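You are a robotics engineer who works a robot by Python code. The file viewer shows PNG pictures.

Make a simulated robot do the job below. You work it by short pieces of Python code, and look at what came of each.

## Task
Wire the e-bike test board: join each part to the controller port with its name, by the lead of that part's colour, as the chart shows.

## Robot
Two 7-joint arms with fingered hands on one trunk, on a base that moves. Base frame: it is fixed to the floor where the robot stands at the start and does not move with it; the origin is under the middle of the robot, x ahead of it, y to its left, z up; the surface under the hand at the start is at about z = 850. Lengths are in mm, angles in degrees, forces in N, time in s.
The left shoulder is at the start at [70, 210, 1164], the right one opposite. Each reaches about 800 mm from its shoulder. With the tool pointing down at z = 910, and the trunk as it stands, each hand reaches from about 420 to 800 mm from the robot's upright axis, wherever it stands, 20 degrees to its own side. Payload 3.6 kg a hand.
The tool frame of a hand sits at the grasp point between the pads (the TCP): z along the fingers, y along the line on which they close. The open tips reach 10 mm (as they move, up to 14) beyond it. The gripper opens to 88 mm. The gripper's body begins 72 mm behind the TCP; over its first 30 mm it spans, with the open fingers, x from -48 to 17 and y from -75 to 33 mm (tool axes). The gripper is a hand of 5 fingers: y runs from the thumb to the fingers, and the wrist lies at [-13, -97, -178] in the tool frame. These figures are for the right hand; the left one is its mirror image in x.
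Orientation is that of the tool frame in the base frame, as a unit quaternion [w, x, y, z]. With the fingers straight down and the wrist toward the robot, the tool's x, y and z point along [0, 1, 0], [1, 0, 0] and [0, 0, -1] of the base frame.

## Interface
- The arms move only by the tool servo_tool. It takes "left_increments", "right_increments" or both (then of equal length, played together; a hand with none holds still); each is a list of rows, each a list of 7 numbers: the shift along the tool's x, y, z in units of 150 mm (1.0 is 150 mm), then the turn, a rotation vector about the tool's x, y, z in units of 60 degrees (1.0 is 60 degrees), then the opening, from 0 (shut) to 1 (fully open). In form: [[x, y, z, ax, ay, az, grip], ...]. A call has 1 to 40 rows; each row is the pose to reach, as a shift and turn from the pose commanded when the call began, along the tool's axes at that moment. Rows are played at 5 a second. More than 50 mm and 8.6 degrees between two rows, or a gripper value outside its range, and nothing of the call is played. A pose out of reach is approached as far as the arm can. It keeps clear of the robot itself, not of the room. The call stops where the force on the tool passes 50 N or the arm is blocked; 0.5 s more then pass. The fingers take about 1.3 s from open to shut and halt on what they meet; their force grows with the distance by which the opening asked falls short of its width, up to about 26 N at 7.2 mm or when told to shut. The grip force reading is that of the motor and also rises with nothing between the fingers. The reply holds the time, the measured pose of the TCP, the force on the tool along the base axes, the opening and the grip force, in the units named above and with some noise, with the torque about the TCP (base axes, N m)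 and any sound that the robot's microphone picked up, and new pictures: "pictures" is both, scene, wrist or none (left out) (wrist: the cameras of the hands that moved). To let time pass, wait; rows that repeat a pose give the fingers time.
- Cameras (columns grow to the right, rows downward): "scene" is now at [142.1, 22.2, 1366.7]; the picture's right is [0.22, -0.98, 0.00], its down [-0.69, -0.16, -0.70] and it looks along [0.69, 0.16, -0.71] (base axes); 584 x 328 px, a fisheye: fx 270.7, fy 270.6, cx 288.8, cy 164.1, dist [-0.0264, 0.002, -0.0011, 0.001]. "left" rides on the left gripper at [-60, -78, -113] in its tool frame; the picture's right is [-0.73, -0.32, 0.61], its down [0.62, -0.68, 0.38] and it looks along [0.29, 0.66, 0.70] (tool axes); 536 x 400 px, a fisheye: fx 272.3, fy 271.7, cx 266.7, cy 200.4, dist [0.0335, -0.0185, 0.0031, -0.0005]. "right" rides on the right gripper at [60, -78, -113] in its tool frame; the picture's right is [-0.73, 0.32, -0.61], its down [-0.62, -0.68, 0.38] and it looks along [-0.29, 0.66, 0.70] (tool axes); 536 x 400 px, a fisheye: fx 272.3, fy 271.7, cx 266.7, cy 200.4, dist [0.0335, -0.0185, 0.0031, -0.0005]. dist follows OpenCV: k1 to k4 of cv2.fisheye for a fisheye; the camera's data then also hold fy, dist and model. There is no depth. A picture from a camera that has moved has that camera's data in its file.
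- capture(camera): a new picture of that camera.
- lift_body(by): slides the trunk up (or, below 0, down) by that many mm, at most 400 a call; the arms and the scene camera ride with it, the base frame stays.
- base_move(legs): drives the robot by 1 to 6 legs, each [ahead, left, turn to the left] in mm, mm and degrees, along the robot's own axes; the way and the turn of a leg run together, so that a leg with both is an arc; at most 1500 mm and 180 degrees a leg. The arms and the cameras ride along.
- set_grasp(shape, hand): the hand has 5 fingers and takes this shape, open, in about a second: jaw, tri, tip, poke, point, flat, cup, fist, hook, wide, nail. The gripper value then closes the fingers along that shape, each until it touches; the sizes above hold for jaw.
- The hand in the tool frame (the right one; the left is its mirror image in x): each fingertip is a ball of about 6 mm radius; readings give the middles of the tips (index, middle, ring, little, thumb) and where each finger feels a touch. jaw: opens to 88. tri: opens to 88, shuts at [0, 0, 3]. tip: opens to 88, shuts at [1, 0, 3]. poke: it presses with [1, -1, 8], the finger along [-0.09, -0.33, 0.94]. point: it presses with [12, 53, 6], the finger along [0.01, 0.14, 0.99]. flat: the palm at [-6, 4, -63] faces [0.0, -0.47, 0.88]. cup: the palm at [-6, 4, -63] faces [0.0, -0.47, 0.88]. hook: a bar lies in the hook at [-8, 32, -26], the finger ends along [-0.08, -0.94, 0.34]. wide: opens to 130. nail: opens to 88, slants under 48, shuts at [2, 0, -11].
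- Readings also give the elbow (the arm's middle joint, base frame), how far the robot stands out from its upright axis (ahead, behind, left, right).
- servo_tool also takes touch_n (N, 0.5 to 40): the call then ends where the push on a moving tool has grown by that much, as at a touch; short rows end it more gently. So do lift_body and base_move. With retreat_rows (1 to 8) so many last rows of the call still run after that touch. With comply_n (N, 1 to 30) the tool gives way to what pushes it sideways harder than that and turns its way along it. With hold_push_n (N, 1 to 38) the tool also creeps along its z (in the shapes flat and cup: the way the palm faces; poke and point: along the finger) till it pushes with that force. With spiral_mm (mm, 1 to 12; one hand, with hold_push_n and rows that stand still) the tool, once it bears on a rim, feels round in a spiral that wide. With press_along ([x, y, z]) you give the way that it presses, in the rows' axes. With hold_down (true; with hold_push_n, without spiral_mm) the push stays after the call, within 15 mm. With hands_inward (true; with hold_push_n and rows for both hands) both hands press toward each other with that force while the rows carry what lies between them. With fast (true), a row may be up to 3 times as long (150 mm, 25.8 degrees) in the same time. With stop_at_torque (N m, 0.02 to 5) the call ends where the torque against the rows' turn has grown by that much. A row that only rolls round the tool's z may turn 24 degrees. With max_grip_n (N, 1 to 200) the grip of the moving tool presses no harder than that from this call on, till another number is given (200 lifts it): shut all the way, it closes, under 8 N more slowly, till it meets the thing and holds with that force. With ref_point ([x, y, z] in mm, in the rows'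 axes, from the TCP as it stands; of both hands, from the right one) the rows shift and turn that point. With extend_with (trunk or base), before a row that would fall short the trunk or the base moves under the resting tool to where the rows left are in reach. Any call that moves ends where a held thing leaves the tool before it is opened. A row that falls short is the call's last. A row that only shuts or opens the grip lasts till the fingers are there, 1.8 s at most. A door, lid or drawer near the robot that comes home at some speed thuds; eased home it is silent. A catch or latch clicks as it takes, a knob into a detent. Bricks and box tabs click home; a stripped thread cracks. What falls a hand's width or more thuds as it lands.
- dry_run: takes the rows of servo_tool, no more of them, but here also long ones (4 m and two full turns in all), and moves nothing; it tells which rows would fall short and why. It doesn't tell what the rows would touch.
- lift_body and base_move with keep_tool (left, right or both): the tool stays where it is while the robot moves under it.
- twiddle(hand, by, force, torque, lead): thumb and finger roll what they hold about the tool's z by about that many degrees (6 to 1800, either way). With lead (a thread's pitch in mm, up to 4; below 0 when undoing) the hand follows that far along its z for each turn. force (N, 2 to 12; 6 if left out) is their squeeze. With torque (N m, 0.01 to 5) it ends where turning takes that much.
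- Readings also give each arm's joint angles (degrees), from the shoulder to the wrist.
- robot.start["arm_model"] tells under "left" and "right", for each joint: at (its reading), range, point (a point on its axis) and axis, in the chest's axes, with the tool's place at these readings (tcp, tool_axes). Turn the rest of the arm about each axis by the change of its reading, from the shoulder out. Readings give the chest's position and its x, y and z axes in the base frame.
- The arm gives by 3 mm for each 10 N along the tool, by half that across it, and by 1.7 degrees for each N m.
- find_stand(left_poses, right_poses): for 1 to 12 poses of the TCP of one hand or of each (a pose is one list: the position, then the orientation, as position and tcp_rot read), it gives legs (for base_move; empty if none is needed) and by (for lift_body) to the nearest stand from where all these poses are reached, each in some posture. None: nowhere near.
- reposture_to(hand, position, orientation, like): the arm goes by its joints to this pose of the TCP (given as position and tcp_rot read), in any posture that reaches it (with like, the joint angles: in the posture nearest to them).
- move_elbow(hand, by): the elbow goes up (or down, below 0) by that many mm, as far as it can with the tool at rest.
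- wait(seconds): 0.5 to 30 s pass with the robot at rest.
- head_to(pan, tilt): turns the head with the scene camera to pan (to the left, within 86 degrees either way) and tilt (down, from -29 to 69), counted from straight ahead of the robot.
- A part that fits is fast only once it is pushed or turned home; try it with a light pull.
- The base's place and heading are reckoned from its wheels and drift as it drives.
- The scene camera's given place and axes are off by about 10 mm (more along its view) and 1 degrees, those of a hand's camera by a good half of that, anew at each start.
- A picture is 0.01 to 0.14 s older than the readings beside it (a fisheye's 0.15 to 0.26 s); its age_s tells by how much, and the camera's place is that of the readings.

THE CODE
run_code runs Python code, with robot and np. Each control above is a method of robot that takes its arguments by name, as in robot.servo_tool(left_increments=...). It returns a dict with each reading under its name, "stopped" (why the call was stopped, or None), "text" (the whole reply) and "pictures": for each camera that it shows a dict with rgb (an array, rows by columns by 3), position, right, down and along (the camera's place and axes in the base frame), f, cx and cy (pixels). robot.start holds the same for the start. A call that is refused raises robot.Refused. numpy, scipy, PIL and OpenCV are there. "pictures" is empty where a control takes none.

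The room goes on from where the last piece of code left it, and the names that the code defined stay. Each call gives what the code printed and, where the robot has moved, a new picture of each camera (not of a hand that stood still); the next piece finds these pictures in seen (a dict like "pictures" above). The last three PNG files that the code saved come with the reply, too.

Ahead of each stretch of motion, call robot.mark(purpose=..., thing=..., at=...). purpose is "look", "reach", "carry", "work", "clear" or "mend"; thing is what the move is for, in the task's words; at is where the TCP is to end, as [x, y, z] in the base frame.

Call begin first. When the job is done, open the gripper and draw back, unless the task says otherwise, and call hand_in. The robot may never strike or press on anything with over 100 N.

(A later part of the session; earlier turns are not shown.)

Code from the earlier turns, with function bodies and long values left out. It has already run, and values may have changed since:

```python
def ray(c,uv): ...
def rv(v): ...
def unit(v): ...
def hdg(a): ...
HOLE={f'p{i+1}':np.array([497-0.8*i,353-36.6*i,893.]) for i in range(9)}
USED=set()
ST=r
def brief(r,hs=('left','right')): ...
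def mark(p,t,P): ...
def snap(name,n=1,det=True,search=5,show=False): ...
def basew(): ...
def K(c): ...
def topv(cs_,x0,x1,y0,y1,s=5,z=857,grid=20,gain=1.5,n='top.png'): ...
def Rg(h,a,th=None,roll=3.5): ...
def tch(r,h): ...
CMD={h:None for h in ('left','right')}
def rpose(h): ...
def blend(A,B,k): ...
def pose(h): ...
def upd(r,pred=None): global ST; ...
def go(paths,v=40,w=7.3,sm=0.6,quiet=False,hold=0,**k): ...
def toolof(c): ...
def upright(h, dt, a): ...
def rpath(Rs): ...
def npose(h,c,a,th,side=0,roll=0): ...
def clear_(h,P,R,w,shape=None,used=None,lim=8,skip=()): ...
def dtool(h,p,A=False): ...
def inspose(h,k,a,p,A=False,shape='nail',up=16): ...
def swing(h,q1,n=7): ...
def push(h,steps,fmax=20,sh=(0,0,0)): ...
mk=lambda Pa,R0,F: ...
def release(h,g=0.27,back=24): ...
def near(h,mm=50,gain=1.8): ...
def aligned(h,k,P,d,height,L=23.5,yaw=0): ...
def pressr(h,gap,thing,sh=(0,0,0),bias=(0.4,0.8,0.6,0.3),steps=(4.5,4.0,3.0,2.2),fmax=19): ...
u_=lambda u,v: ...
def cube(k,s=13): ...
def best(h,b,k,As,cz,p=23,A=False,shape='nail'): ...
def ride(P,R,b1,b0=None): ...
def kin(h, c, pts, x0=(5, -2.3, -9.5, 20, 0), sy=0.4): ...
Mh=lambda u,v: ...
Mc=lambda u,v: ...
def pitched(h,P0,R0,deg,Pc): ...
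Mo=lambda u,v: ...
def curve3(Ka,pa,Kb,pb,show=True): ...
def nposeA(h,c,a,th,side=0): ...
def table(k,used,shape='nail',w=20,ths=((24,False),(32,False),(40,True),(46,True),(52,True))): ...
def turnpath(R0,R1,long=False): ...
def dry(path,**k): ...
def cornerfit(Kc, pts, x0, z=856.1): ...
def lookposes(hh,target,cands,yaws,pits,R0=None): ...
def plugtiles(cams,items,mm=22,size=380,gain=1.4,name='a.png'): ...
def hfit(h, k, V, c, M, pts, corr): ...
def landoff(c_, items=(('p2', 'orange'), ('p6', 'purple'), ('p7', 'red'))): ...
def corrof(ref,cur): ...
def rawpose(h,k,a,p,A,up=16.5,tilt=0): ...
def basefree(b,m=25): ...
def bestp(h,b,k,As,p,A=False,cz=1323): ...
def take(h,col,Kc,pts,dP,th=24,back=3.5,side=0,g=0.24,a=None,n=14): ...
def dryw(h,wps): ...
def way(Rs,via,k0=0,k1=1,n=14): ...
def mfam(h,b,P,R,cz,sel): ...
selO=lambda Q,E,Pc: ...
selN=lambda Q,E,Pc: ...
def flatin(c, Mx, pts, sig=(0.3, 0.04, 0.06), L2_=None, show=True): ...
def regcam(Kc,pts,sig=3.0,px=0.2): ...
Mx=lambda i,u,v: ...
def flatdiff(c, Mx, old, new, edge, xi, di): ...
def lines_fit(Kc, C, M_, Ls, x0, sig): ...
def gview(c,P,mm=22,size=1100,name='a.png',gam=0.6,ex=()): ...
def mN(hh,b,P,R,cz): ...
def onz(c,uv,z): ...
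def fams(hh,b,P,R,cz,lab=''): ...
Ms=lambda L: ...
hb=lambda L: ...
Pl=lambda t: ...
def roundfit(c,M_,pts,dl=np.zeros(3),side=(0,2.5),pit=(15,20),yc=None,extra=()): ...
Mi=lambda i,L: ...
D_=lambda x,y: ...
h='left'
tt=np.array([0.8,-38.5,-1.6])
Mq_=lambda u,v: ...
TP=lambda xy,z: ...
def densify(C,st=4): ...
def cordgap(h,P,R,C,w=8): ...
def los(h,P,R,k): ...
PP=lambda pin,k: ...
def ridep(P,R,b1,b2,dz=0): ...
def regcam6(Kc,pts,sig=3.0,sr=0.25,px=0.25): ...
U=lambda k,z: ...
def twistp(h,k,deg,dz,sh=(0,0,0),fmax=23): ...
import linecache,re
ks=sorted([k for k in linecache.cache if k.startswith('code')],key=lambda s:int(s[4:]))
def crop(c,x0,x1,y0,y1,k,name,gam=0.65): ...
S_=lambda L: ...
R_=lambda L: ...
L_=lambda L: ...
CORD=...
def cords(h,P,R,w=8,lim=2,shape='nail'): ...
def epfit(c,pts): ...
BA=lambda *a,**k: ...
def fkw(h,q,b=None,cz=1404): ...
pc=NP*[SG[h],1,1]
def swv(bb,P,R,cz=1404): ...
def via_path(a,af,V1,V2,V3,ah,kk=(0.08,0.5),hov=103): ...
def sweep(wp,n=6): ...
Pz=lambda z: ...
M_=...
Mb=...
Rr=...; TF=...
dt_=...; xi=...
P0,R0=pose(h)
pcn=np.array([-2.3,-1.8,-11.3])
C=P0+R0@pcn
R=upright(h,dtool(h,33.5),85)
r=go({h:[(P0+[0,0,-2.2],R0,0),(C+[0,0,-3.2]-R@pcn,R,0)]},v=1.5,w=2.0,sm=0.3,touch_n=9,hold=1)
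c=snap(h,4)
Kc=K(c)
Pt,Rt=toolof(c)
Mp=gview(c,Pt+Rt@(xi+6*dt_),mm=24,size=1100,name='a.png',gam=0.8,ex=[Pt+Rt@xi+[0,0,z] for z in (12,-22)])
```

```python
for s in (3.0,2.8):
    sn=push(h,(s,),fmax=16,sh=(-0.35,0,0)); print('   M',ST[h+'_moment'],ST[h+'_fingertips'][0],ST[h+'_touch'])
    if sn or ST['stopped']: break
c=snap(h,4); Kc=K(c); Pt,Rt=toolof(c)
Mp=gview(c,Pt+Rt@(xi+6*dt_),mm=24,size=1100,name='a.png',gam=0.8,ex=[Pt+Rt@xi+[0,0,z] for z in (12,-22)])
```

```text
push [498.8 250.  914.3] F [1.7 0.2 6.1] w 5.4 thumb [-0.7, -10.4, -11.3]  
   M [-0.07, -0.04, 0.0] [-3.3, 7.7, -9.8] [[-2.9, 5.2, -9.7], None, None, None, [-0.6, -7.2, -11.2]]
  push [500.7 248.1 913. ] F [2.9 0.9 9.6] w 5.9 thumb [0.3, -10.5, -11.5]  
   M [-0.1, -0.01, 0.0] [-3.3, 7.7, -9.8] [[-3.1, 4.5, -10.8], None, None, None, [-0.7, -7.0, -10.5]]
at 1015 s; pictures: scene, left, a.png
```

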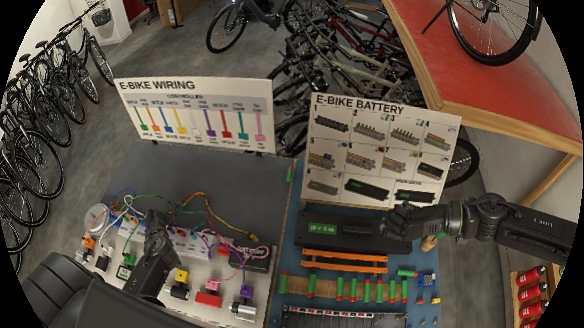

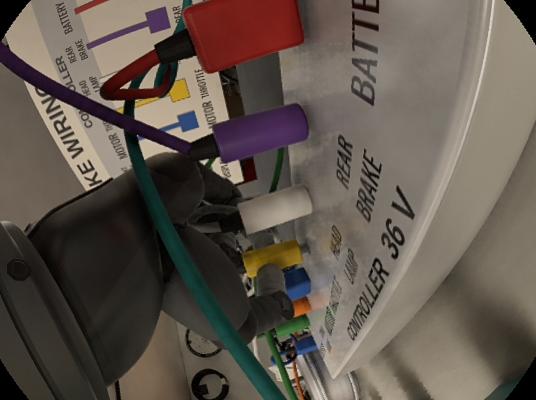

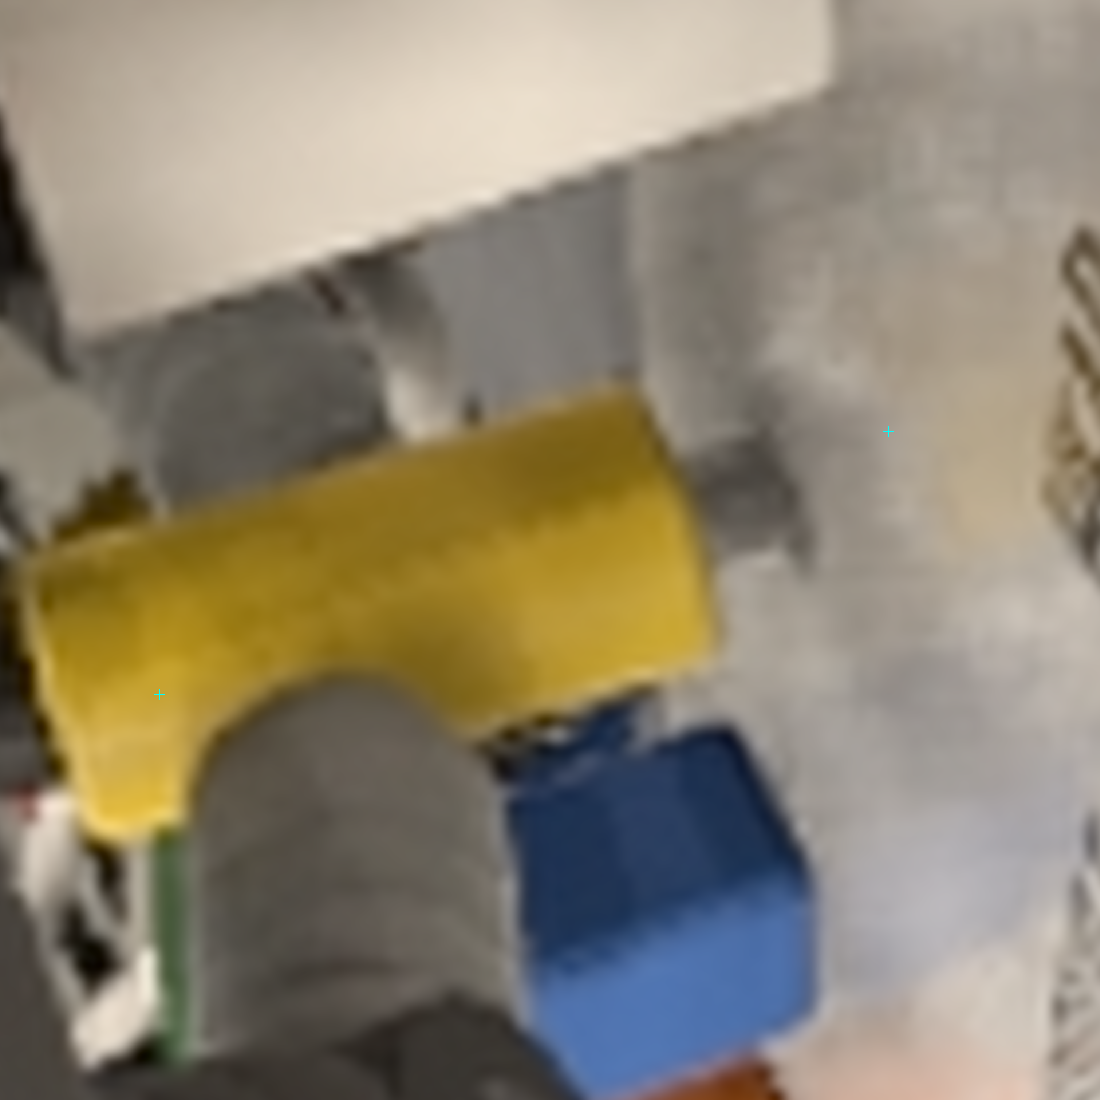

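```python
P0,R0=pose(h); C=P0+R0@pcn; Rr=rv(hdg(85)*np.radians(-3.5)); print('thumb side goes',(Rr@(-R0[:,1]))[2]-(-R0[:,1])[2])
R=Rr@R0
r=go({h:[(C+[-1.0,0.5,-2.6]-R@pcn,R,0)]},v=1.3,w=1.6,sm=0.3,touch_n=10,hold=1,quiet=True,max_grip_n=19); print('snap' in r['text'],r[h+'_force'],r[h+'_moment']); tch(r,h)
c=snap(h,4); Kc=K(c); Pt,Rt=toolof(c)
Mp=gview(c,Pt+Rt@(xi+6*dt_),mm=24,size=1100,name='a.png',gam=0.8,ex=[Pt+Rt@xi+[0,0,z] for z in (12,-22)])
```

```text
thumb side goes -0.061047222009713485
False [3.1, 0.3, 12.9] [-0.15, -0.02, 0.03]
   w 5.9 gf 18.9 tips [-3.3, 7.7, -9.8] [1.2, -11.0, -12.4] touch [[-3.2, 5.0, -10.3], None, None, None, [-1.3, -7.4, -10.5]]
at 1017 s; pictures: scene, left, a.png
```

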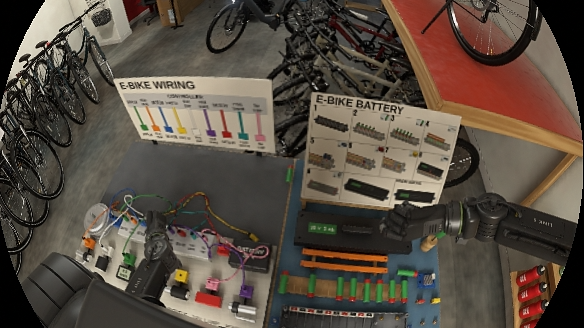

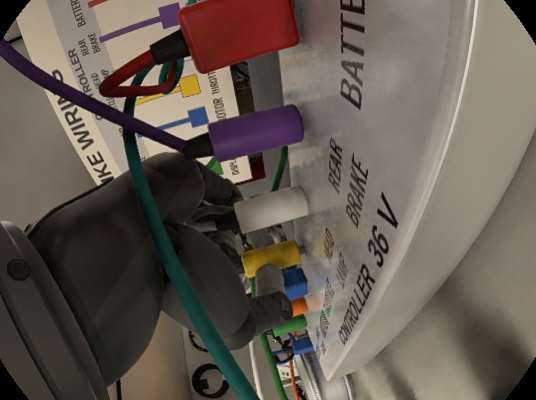

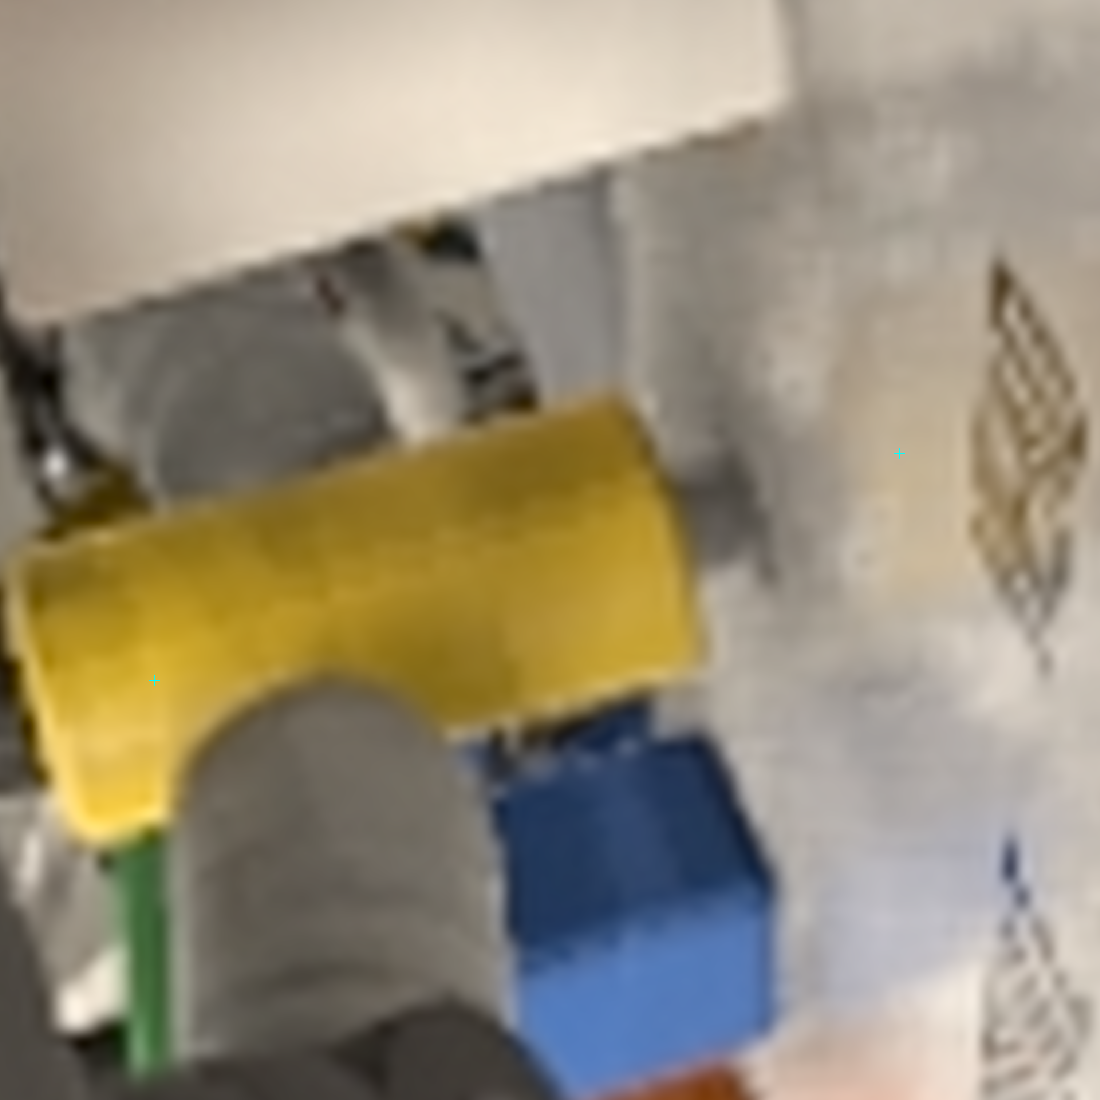

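```python
def twist2(deg,dz,sh=(0,0,0),n=21,tn=9):
    P0,R0=pose(h); C=P0+R0@pcn; R=rv([0,0,np.radians(deg)])@R0
    r=go({h:[(C+np.array(sh,float)+[0,0,-dz]-R@pcn,R,0)]},v=1.2,w=1.6,sm=0.3,touch_n=tn,hold=1,quiet=True,max_grip_n=n); sn='snap' in r['text']; print('SNAP' if sn else 'no',r[h+'_force'],r[h+'_moment']); tch(r,h); return sn
sn=twist2(4,2.6,sh=(-0.3,0.1,0))
c=snap(h,4); Kc=K(c); Pt,Rt=toolof(c)
Mp=gview(c,Pt+Rt@(xi+6*dt_),mm=24,size=1100,name='a.png',gam=0.8,ex=[Pt+Rt@xi+[0,0,z] for z in (12,-22)])
```

```text
SNAP [2.6, -0.2, 9.1] [-0.08, -0.01, 0.03]
   w 6.1 gf 21.4 tips [-3.3, 7.7, -9.8] [1.2, -11.0, -12.4] touch [[-3.0, 5.6, -9.0], None, None, None, [-0.6, -7.5, -10.2]]
at 1018 s; pictures: scene, left, a.png
```

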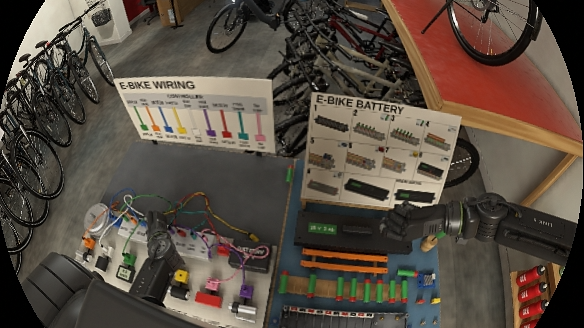

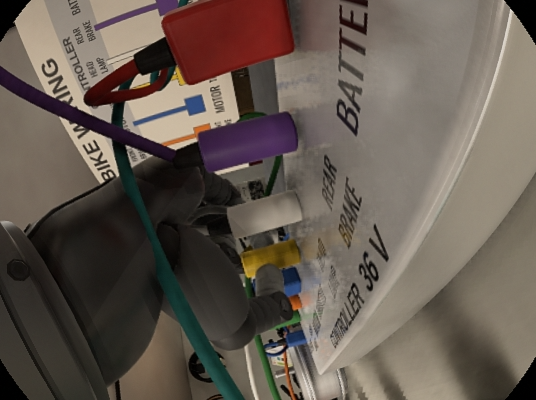

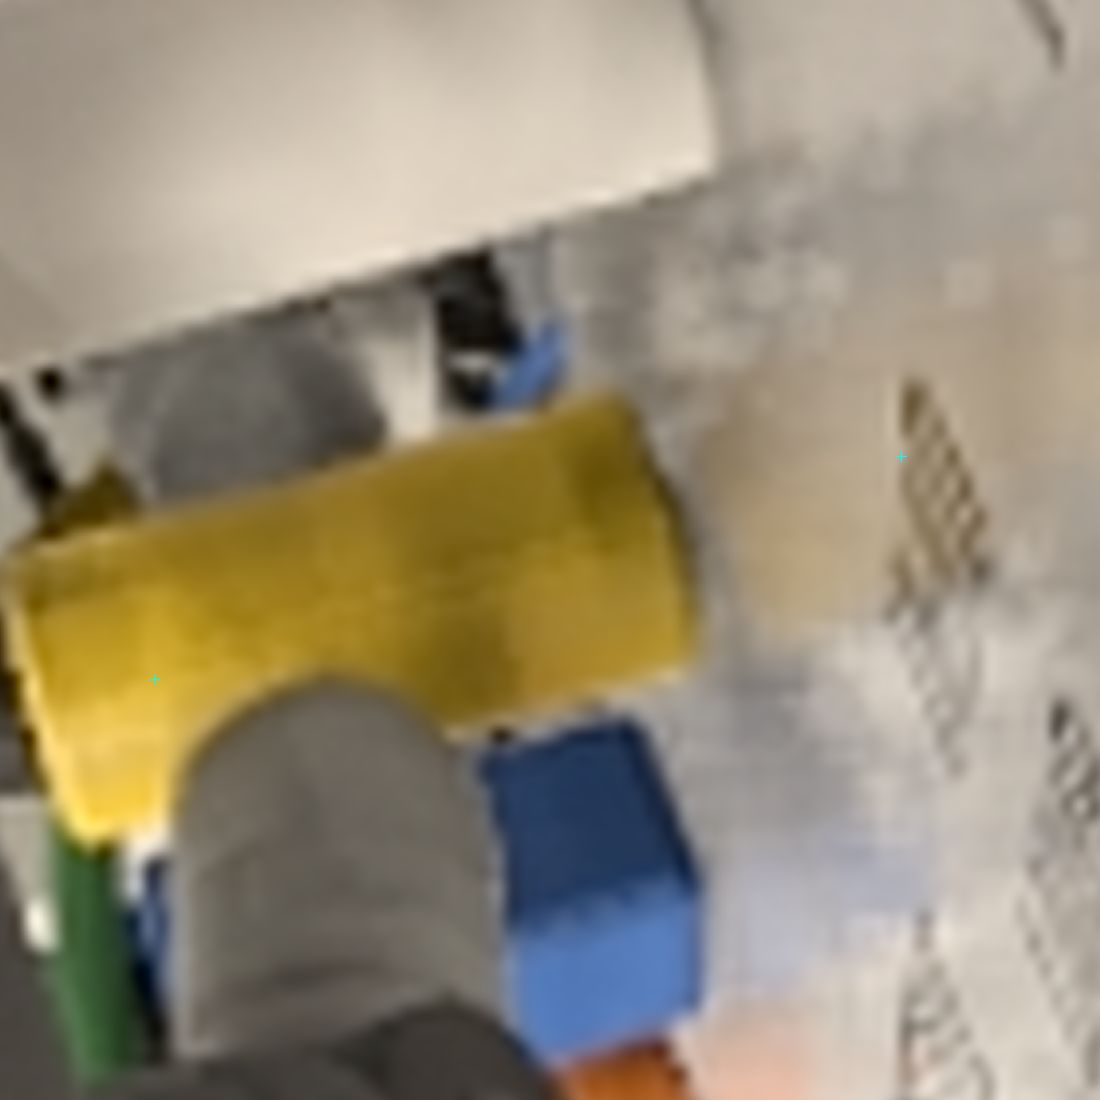

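```python
sn=push(h,(1.2,),fmax=14.5); USED.add('p4')
c=snap(h,3); Mp=gview(c,HOLE['p4']+[0,0,12],mm=34,size=800,name='b.png',gam=0.8)
r=release(h,g=0.22)
P0,R0=pose(h); fw=unit(R0[:,2]*[1,1,0])
path=[(P0-fw*9+[0,0,5],R0,0.22),(P0-fw*15+[0,0,20],R0,0.22),(P0-fw*17+[0,0,48],R0,0.22)]
mark('clear','yellow plug',path[-1][0])
r=go({h:path},v=5,sm=0.4,touch_n=5); tch(r,h)
```

```text
push [497.  247.4 907.2] F [ 2.4  0.3 10.8] w 6.1 thumb [1.2, -11.0, -12.4]  
   w 20.5 gf 0.1 tips [-1.9, 16.7, -11.4] [-1.9, -17.0, -11.8] touch [None, [7.2, 3.2, -20.0], None, None, None]
   F [-1.3, -2.3, 4.1] None
t 1023.0 stopped: None | base [111.1, -206.6, -6.2] chest z 1404.7
  >> left joints allow a turn about the tool's z of [110.0, -110.0]
  left [496.22 232.03 956.23] F [0.1, 0.7, -0.3] w 20.4 gf 0.0 q [-29  20   8 106 -47 -49  19]
   w 20.4 gf 0.0 tips [-1.9, 16.7, -11.4] [-2.3, -16.1, -12.5] touch None
at 1023 s; pictures: scene, left, b.png
```

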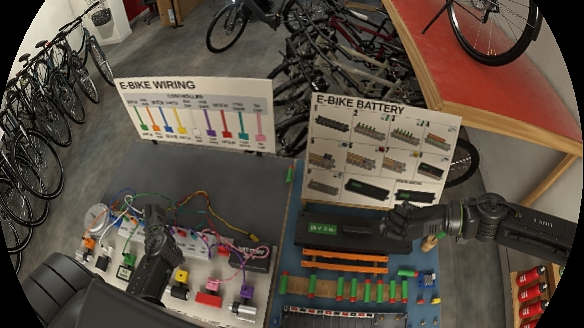

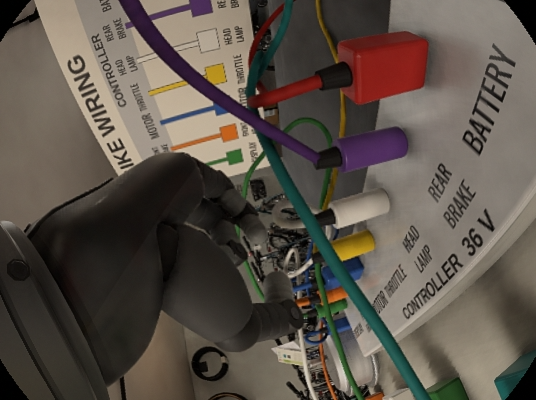

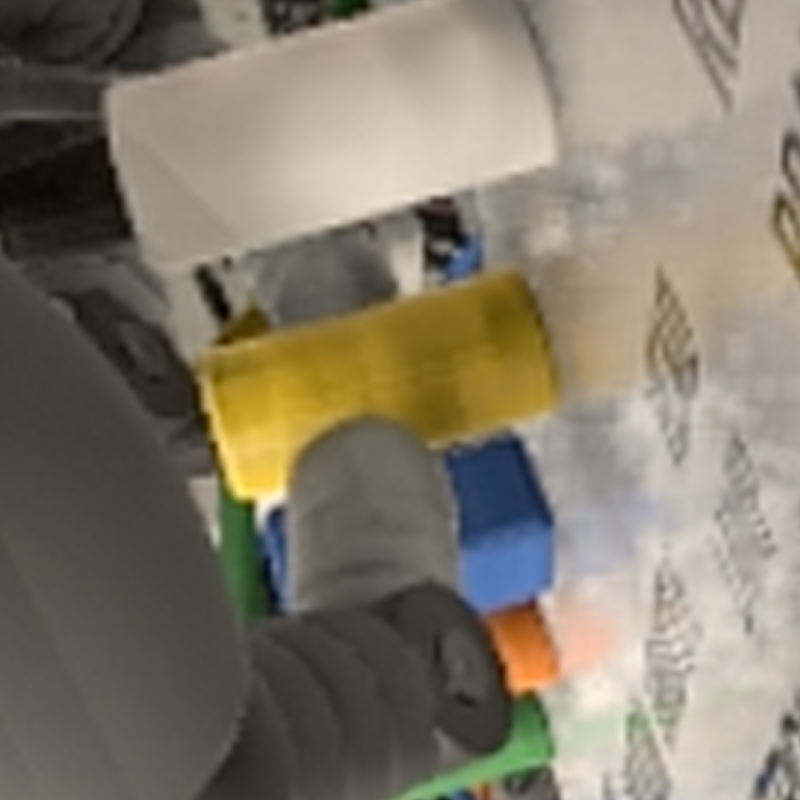

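```python
c=snap(h,6); M_=gview(c,HOLE['p4']+[0,0,22],mm=55,size=1100,name='a.png',gam=0.8)
cs=snap('scene',16); cr=snap('right',12)
topv([cs],440,720,-180,260,s=3.5,z=856,gain=1.7)
Mr=gview(cr,np.array([560,-40,870.]),mm=150,size=1100,name='r.png',gam=0.7)
```

```text
at 1023 s; pictures: a.png, top.png, r.png
```

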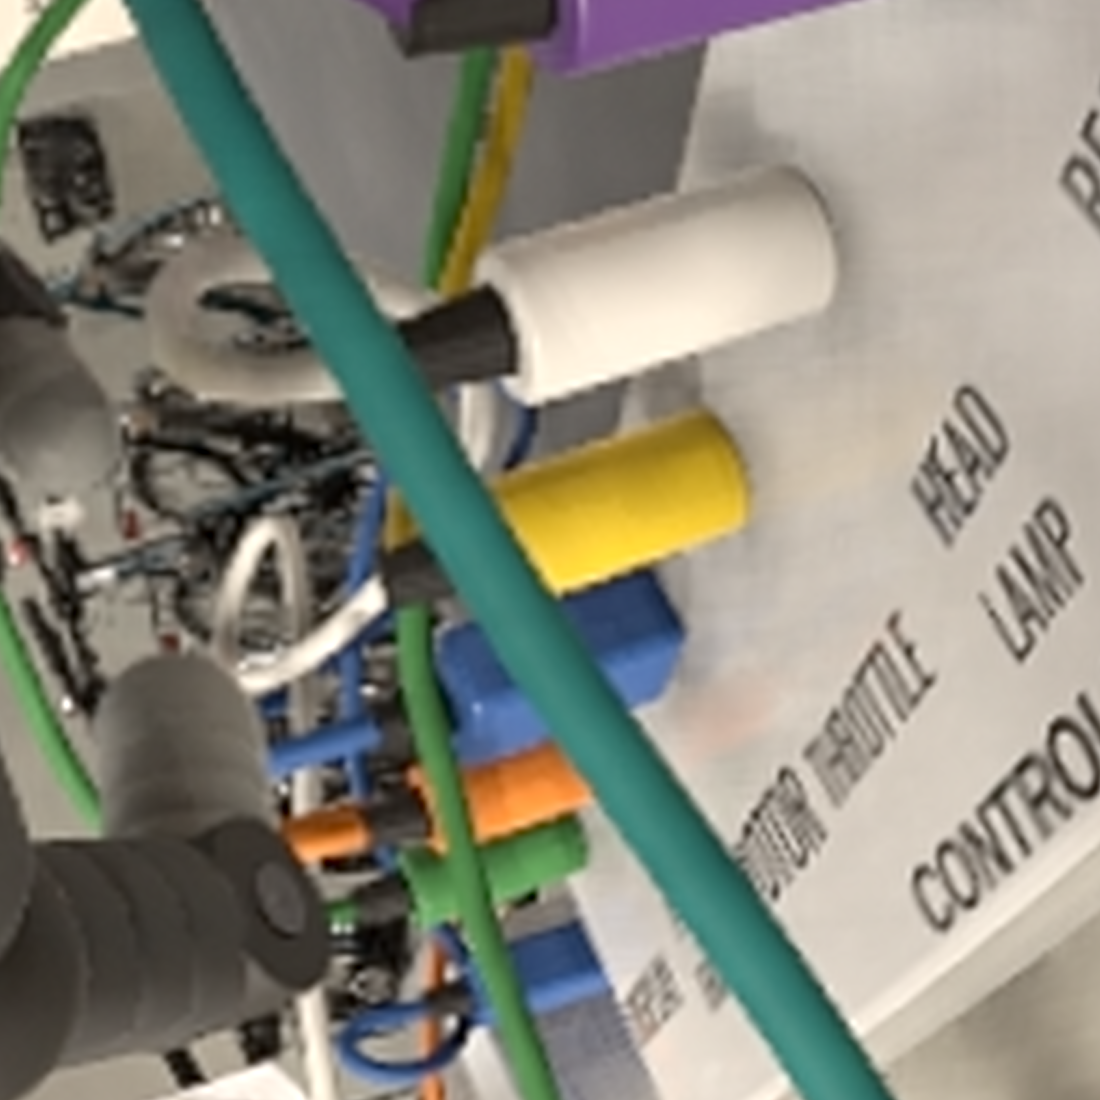

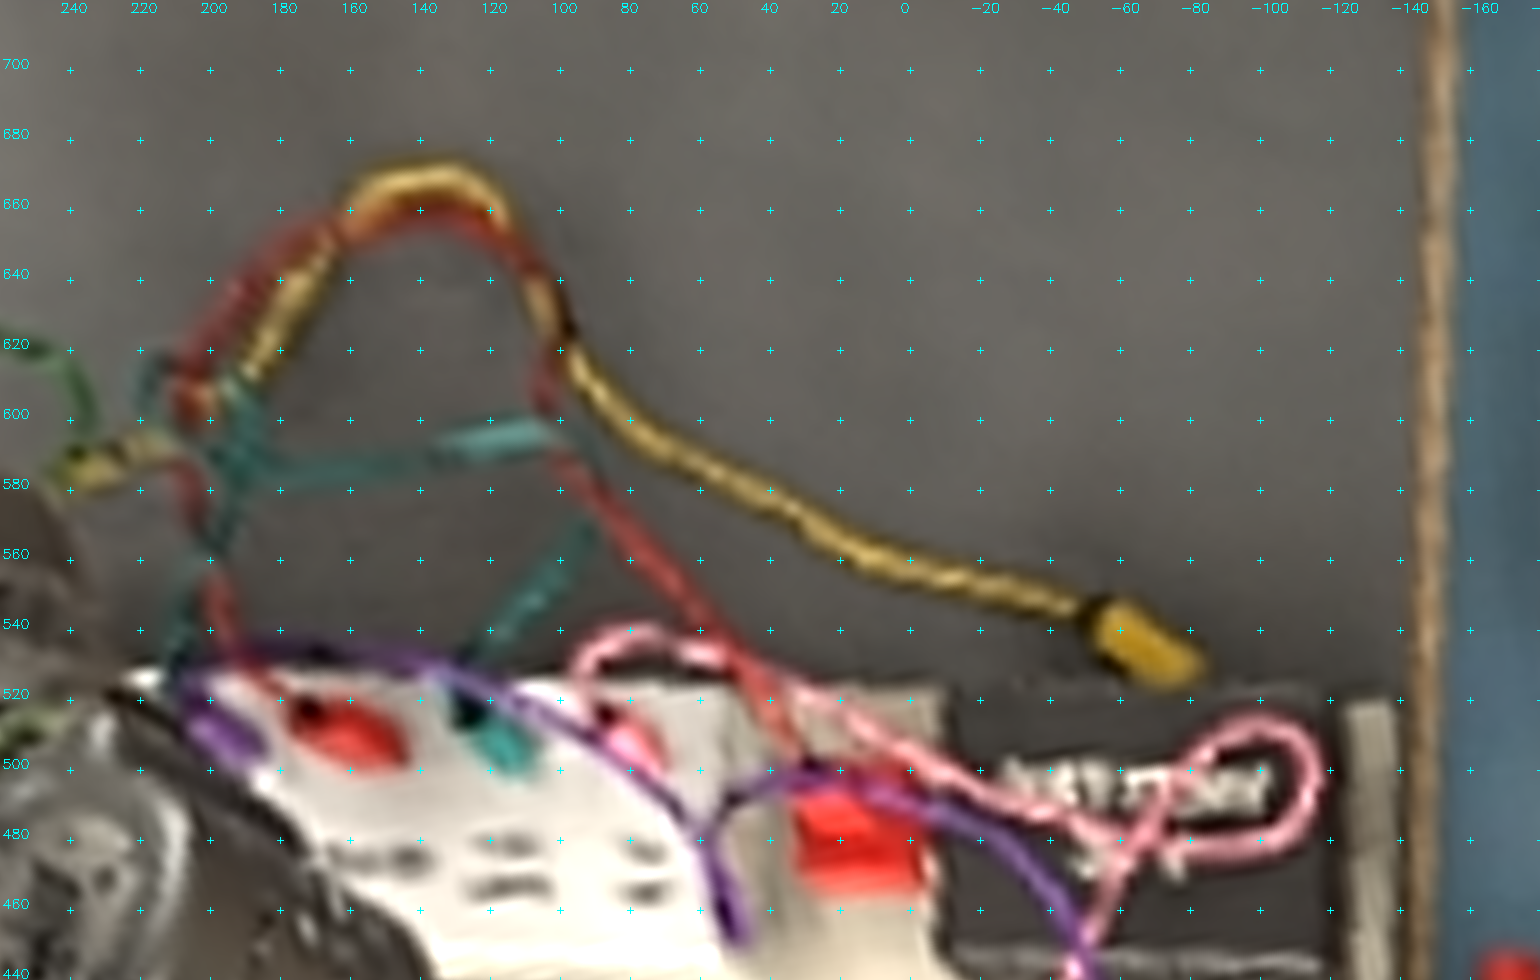

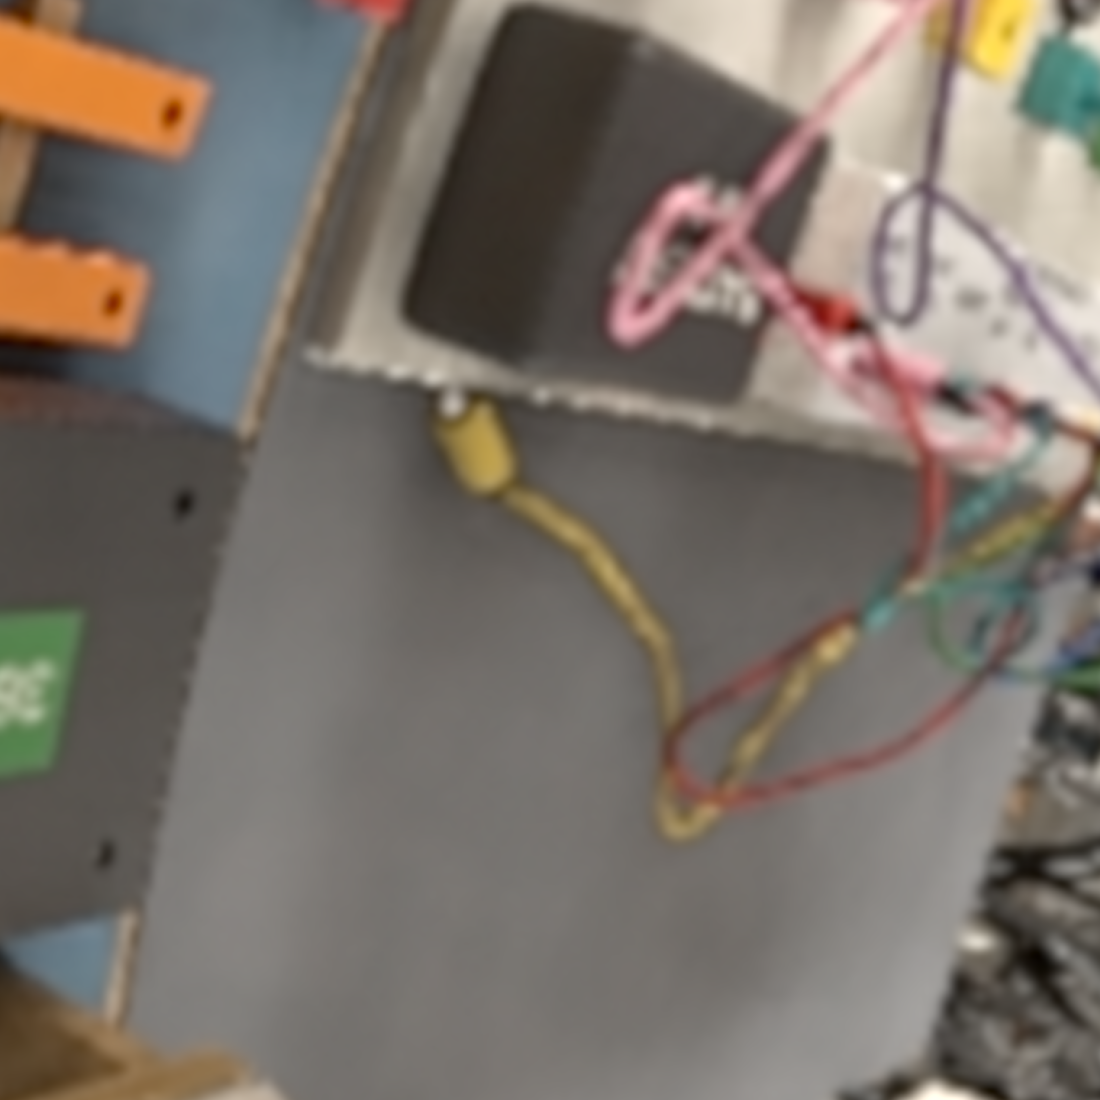

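```python
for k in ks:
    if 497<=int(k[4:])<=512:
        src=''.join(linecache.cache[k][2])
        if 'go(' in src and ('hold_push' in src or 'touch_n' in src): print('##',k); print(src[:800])
b=basew()
for a in (-35,-25,-15,-5,10,25):
    P,R=inspose(h,'yellow',a,28,up=17); print(a,swv(b,P,R),'|',swv(b+[-60,0,0],P,R))
```

```text
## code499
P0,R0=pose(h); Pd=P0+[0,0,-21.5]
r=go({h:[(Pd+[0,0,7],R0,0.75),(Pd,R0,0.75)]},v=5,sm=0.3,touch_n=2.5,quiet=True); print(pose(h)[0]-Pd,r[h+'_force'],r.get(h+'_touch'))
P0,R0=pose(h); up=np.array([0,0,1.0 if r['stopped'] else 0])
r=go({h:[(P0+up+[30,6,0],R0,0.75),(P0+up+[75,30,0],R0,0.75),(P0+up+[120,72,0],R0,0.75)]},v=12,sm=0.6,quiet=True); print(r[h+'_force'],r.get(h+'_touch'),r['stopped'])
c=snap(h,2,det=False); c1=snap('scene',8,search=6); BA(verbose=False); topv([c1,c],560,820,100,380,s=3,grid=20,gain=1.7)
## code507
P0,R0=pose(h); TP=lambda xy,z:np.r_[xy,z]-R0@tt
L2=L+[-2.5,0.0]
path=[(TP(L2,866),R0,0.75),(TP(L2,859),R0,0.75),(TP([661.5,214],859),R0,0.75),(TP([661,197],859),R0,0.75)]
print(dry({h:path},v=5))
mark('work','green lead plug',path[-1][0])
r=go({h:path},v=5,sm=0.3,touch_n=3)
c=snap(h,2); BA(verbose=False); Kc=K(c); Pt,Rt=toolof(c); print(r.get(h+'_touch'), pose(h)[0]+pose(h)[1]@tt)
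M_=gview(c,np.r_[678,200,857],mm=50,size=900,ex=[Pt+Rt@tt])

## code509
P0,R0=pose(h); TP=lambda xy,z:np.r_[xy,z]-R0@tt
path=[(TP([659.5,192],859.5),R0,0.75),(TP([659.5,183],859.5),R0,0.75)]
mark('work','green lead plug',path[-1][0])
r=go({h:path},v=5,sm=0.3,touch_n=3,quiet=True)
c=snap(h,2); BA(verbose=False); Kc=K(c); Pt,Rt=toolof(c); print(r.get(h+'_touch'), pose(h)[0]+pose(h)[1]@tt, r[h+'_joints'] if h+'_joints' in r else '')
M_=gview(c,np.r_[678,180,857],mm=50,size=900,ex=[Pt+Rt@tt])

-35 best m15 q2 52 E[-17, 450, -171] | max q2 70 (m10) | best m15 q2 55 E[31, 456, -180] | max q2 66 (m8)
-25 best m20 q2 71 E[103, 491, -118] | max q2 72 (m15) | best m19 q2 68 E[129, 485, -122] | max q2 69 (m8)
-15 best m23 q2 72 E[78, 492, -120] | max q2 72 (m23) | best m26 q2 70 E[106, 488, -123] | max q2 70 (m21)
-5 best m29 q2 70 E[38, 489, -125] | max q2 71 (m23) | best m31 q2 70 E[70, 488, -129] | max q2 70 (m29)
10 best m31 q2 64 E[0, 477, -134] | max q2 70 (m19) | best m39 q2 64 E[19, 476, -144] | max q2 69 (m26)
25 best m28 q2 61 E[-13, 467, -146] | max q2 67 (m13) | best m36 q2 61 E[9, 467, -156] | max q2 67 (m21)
at 1023 s; pictures: none, as the robot has not moved
```

```python
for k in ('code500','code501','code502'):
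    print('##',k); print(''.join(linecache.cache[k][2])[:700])
CORD['red2']=densify([(476,11,921),(500,25,925),(540,55,915),(580,85,895),(620,100,882),(648,136,881)])
CORD['teal2']=densify([(489,99,933),(510,95,935),(550,80,915),(580,85,900),(570,110,925),(545,150,945)])
CORD['purple']=densify([(491,171,933),(495,150,955),(492,124,968),(487,99,972),(479,72,970),(468,49,968),(448,29,946),(437,36,925),(465,35,935),(475,0,950),(440,-50,955),(385,-75,945),(366,-75,921)])
Rp=Rg(h,200,25,roll=-7); print(Rp[:,1])
TP=lambda xy,z:np.r_[xy,z]-Rp@tt
Lp=np.array([552.,-22]); Pp=TP(Lp,861.5)
print(clear_(h,Pp,Rp,65,lim=25),cords(h,Pp,Rp,w=65,lim=25))
P0,R0=pose(h); F,an=rpath([R0,Rp]); print(an)
def mk(Rs_=None):
    F,an=rpath([R0]+(Rs_ or [])+[Rp])
    return [(P0+[2,-3,30],F(0),0.22),(np.array([520,205,1018.]),F(0.08),0.25),(np.array([575,120,1020.]),F(0.4),0.4),(np.array([610,30,990.]),F(0.75),0.6),(Pp+[22,6,75],Rp,0.75),(Pp+[0,0,22],Rp,0.75)]
for Rs_ in (None,[upright(h,dtool(h,40),35)]):
    path=mk(Rs_); print(dry({h:path+[(Pp,Rp,0.75),(TP([660,5],861.5),Rp,0.75)]},v=26))
    for (Pa,Ra,ga),(Pb,Rb,gb) in zip(path,path[1:]): print('   ',[cords(h,*blend((Pa,Ra),(Pb,Rb),s),w=88*gb,lim=12) for s in (0.33,0.66,1)])
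fams(h,b,Pp,Rp,1404); fams(h,b,TP([660,5],861.5),Rp,1404); fams(h,b,*npose(h,[610,-9,854.3],195,25),1404)
```

```text
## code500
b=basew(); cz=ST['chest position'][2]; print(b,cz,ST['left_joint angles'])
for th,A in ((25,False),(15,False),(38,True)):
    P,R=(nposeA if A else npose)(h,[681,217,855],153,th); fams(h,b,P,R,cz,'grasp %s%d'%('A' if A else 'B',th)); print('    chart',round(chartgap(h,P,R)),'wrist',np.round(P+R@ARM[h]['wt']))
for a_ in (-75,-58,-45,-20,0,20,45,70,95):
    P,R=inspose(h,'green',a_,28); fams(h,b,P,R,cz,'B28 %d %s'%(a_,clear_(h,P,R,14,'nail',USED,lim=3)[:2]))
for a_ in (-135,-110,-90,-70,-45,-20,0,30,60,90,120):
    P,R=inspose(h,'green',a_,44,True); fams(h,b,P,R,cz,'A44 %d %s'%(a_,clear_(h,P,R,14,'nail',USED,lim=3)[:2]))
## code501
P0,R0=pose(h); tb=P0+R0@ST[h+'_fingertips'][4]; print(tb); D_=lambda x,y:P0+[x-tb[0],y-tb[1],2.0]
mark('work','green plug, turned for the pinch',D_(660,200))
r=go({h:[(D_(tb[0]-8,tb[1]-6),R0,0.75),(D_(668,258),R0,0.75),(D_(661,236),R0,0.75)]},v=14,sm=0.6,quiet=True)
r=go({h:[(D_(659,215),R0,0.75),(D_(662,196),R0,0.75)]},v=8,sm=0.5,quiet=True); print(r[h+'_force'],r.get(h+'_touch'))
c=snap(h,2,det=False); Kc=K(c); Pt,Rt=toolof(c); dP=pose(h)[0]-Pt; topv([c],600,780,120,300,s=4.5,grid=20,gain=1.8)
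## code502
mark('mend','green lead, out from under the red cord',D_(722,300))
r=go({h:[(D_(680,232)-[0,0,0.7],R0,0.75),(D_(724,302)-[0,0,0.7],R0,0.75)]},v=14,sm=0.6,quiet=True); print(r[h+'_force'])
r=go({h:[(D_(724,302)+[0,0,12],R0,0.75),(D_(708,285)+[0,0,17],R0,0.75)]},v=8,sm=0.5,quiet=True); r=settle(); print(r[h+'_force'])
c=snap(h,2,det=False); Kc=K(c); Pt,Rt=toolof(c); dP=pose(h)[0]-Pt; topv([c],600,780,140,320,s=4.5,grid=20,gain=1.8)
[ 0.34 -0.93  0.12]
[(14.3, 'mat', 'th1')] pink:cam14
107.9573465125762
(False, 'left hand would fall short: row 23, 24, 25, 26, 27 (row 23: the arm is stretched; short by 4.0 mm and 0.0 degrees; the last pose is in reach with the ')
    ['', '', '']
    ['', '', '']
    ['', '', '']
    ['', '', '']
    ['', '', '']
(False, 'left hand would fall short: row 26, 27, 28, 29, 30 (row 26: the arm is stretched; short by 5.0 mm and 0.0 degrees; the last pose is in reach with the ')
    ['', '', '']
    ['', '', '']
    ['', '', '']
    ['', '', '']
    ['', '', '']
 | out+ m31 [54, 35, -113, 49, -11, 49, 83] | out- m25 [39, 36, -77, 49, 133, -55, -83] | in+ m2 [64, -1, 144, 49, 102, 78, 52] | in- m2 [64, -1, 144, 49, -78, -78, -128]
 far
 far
at 1023 s; pictures: scene
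```

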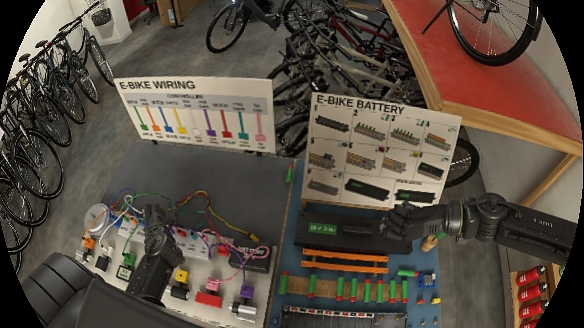

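```python
Rp=Rg(h,212,24,roll=-7); Lp=np.array([551.,-24]); Pp=TP(Lp,861.5); Le=np.array([624.,-30])
print(clear_(h,Pp,Rp,65,lim=25),cords(h,Pp,Rp,w=65,lim=25))
Pg2,Rg2=npose(h,[573,-38,854.3],192,25)
fams(h,b,Pp,Rp,1404); fams(h,b,TP(Le,861.5),Rp,1404); fams(h,b,Pg2,Rg2,1404)
for nm,Rs_ in (('direct',None),('via35',[upright(h,dtool(h,40),35)])):
    path=mk(Rs_); print(nm,dry({h:path+[(Pp,Rp,0.75),(TP(Le,861.5),Rp,0.75),(TP(Le,885),Rp,0.75),(Pg2+[0,0,25],Rg2,0.24),(Pg2,Rg2,0.24)]},v=30))
    Rv=upright(h,dtool(h,26),5); Rs=upright(h,dtool(h,27),-12); F1,_=rpath([Rg2,Rv])
    W=[(np.array(p,float)-R@pc,R) for p,R in (([590,-30,905],F1(0.1)),([660,10,935],F1(0.6)),([715,110,950],Rv),([690,215,1000],Rv),([560,200,1030],Rv),([440,135,1005],Rs),([372,115,950],Rs),([372,115,901],Rs))]
    print('  whole',dryw(h,[(P,R) for P,R,g in path]+[(Pp,Rp),(TP(Le,861.5),Rp),(Pg2+[0,0,25],Rg2),(Pg2,Rg2)]+W))
```

```text
[(14.3, 'mat', 'th1'), (23.2, 'board', 'th2')] pink:cam10
 | out+ m43 [46, 42, -98, 58, -22, 38, 93] | out- m35 [32, 40, -69, 58, 128, -45, -74] | in+ m3 [65, -4, 142, 58, 115, 77, 51] | in- m3 [65, -4, 142, 58, -65, -77, -129]
 far
 | out+ m17 [47, 25, -95, 28, -38, 63, 89] | out- m17 [47, 25, -95, 28, 142, -63, -91] | in+ m4 [56, 2, 136, 28, 96, 76, 65] | in- m4 [56, 2, 136, 28, -84, -76, -115]
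direct (True, 'every row is in reach')
  whole left hand would fall short: row 17, 18 (row 17: joint 6, 7 at its end (1 is at the shoulder); short by 39.0 mm and 0.0 degrees; another posture of the arm reaches the last pose; with extend_with the robot looks for a place from which the rows are in reach)
via35 (True, 'every row is in reach')
  whole left hand would fall short: row 17, 18 (row 17: joint 6, 7 at its end (1 is at the shoulder); short by 42.0 mm and 0.0 degrees; another posture of the arm reaches the last pose; with extend_with the robot looks for a place from which the rows are in reach)
at 1023 s; pictures: scene
```

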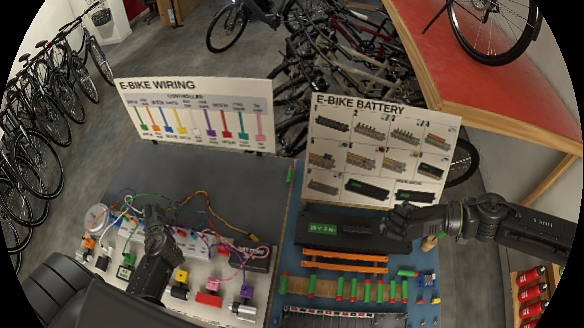

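```python
path=mk(None)[:-2]+[(Pp+[12,4,98],Rp,0.75),(Pp+[0,0,72],Rp,0.75)]
print(dry({h:path},v=28))
mark('reach','yellow lead',Pp)
r=go({h:path},v=28)
if not r['stopped']:
    r=upd(robot.lift_body(by=-50)); brief(r)
    for a in ('left','right'): CMD[a]=rpose(a)
c=snap(h,4); Kc=K(c); Pt,Rt=toolof(c); print(pose(h)[0]-Pp,pose(h)[0]-Pt,Pt+Rt@ST[h+'_fingertips'][4])
topv([c],500,640,-130,40,s=6,z=853,gain=1.8)
```

```text
(True, 'every row is in reach')
t 1027.1 stopped: None | base [111.1, -206.6, -6.2] chest z 1405.4
  >> left joints allow a turn about the tool's z of [40.0, -190.0]
  left [570.65 -57.21 936.86] F [0.6, 0.2, -0.3] w 65.8 gf 0.1 q [ 11  33 -18  78  85 -68 -51]
t 1028.3 stopped: None | base [111.1, -206.6, -6.2] chest z 1355.4
  left [571.61 -57.41 887.2 ] F [0.2, -0.4, -0.2] w 65.8 gf 0.1 q [ 11  33 -19  78  85 -68 -51]
  right [ 506.4  -367.16 1093.1 ] F [-0.5, 0.5, 0.1] w 25.0 gf 0.1 q [  86   70 -120  122  -17   25    3]
[ 1.45 -0.15 22.14] [ 1.16 -1.54 -0.41] [550.08 -22.93 883.75]
at 1028 s; pictures: scene, right, left, top.png
```

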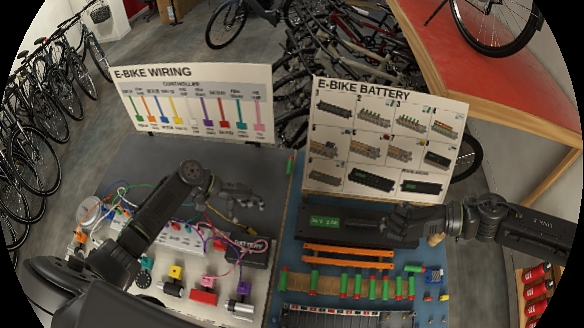

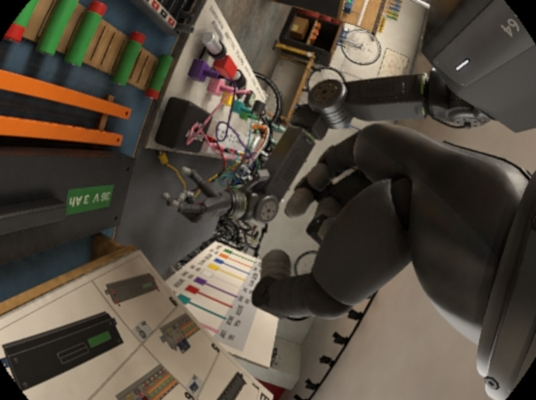

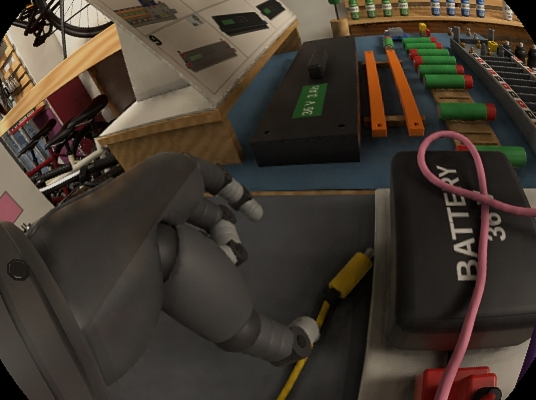

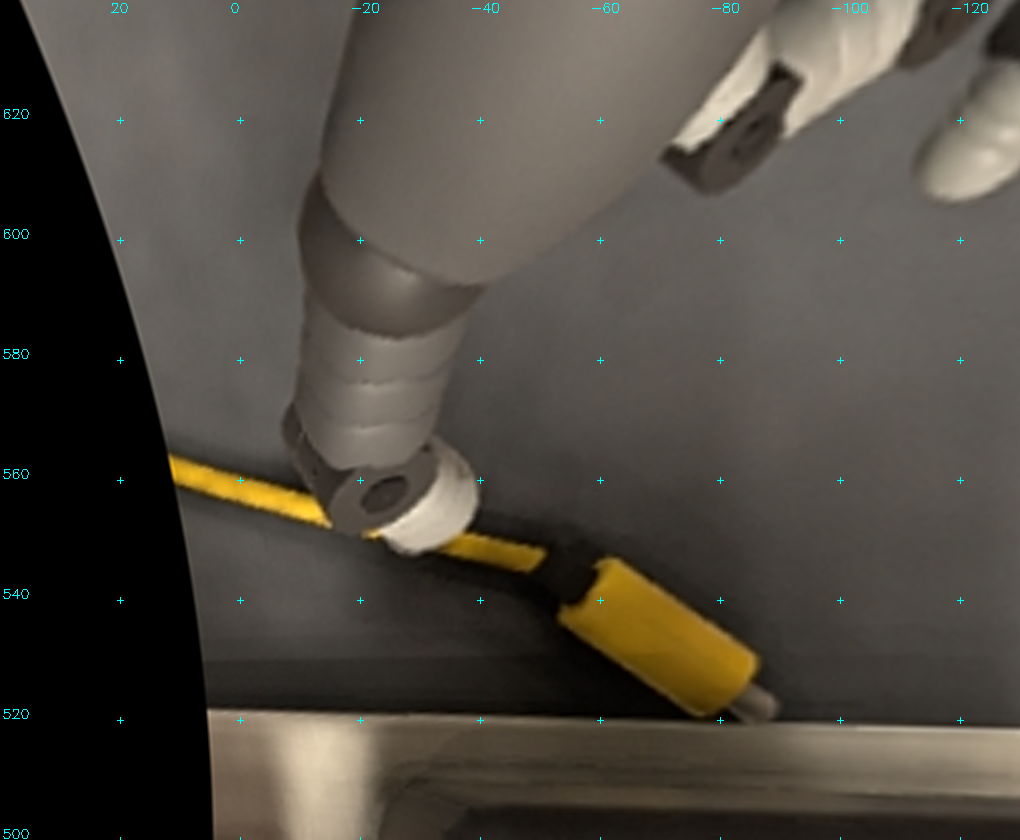

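```python
P0,R0=pose(h); Pd=P0+[0.8,-1.5,-25.5]
mark('work','yellow lead, drawn out from the board edge',Pd+[73,-6,0])
r=go({h:[(Pd+[0,0,9],R0,0.75),(Pd,R0,0.75)]},v=5,sm=0.3,touch_n=2.5,quiet=True); print(pose(h)[0]-Pd,r[h+'_force'],r.get(h+'_touch'))
P0,R0=pose(h); up=np.array([0,0,0.5 if r['stopped'] else 0])
r=go({h:[(P0+up+[35,-1,0],R0,0.75),(P0+up+[76,-7,0],R0,0.75)]},v=11,sm=0.6,quiet=True); print(r[h+'_force'],r.get(h+'_touch'),r['stopped'])
c=snap(h,3); Kc=K(c); Pt,Rt=toolof(c); topv([c],510,680,-130,60,s=5,z=855,gain=1.8)
```

```text
t 1030.4 stopped: stopped in row 7 (left hand): the force on the tool changed by as much as was asked; the commanded pose now lies on the row's line, as far along as the tool got | base [111.1, -206.6, -6.2] chest z 1355.5
  >> left joints allow a turn about the tool's z of [30.0, -90.0]
  >> stopped in row 7 (left hand) the force on the tool changed by as much as was asked; the commanded pose now lies on the row's line, as far along as the tool got
  left [573.11 -57.69 864.6 ] F [-0.4, -0.3, 0.8] w 65.8 gf 0.0 q [ 12  31 -19  72  85 -67 -56]
[0.7  1.22 2.9 ] [-0.4, -0.3, 0.8] None
[-0.9, 0.5, 0.6] None None
at 1033 s; pictures: scene, left, top.png
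```

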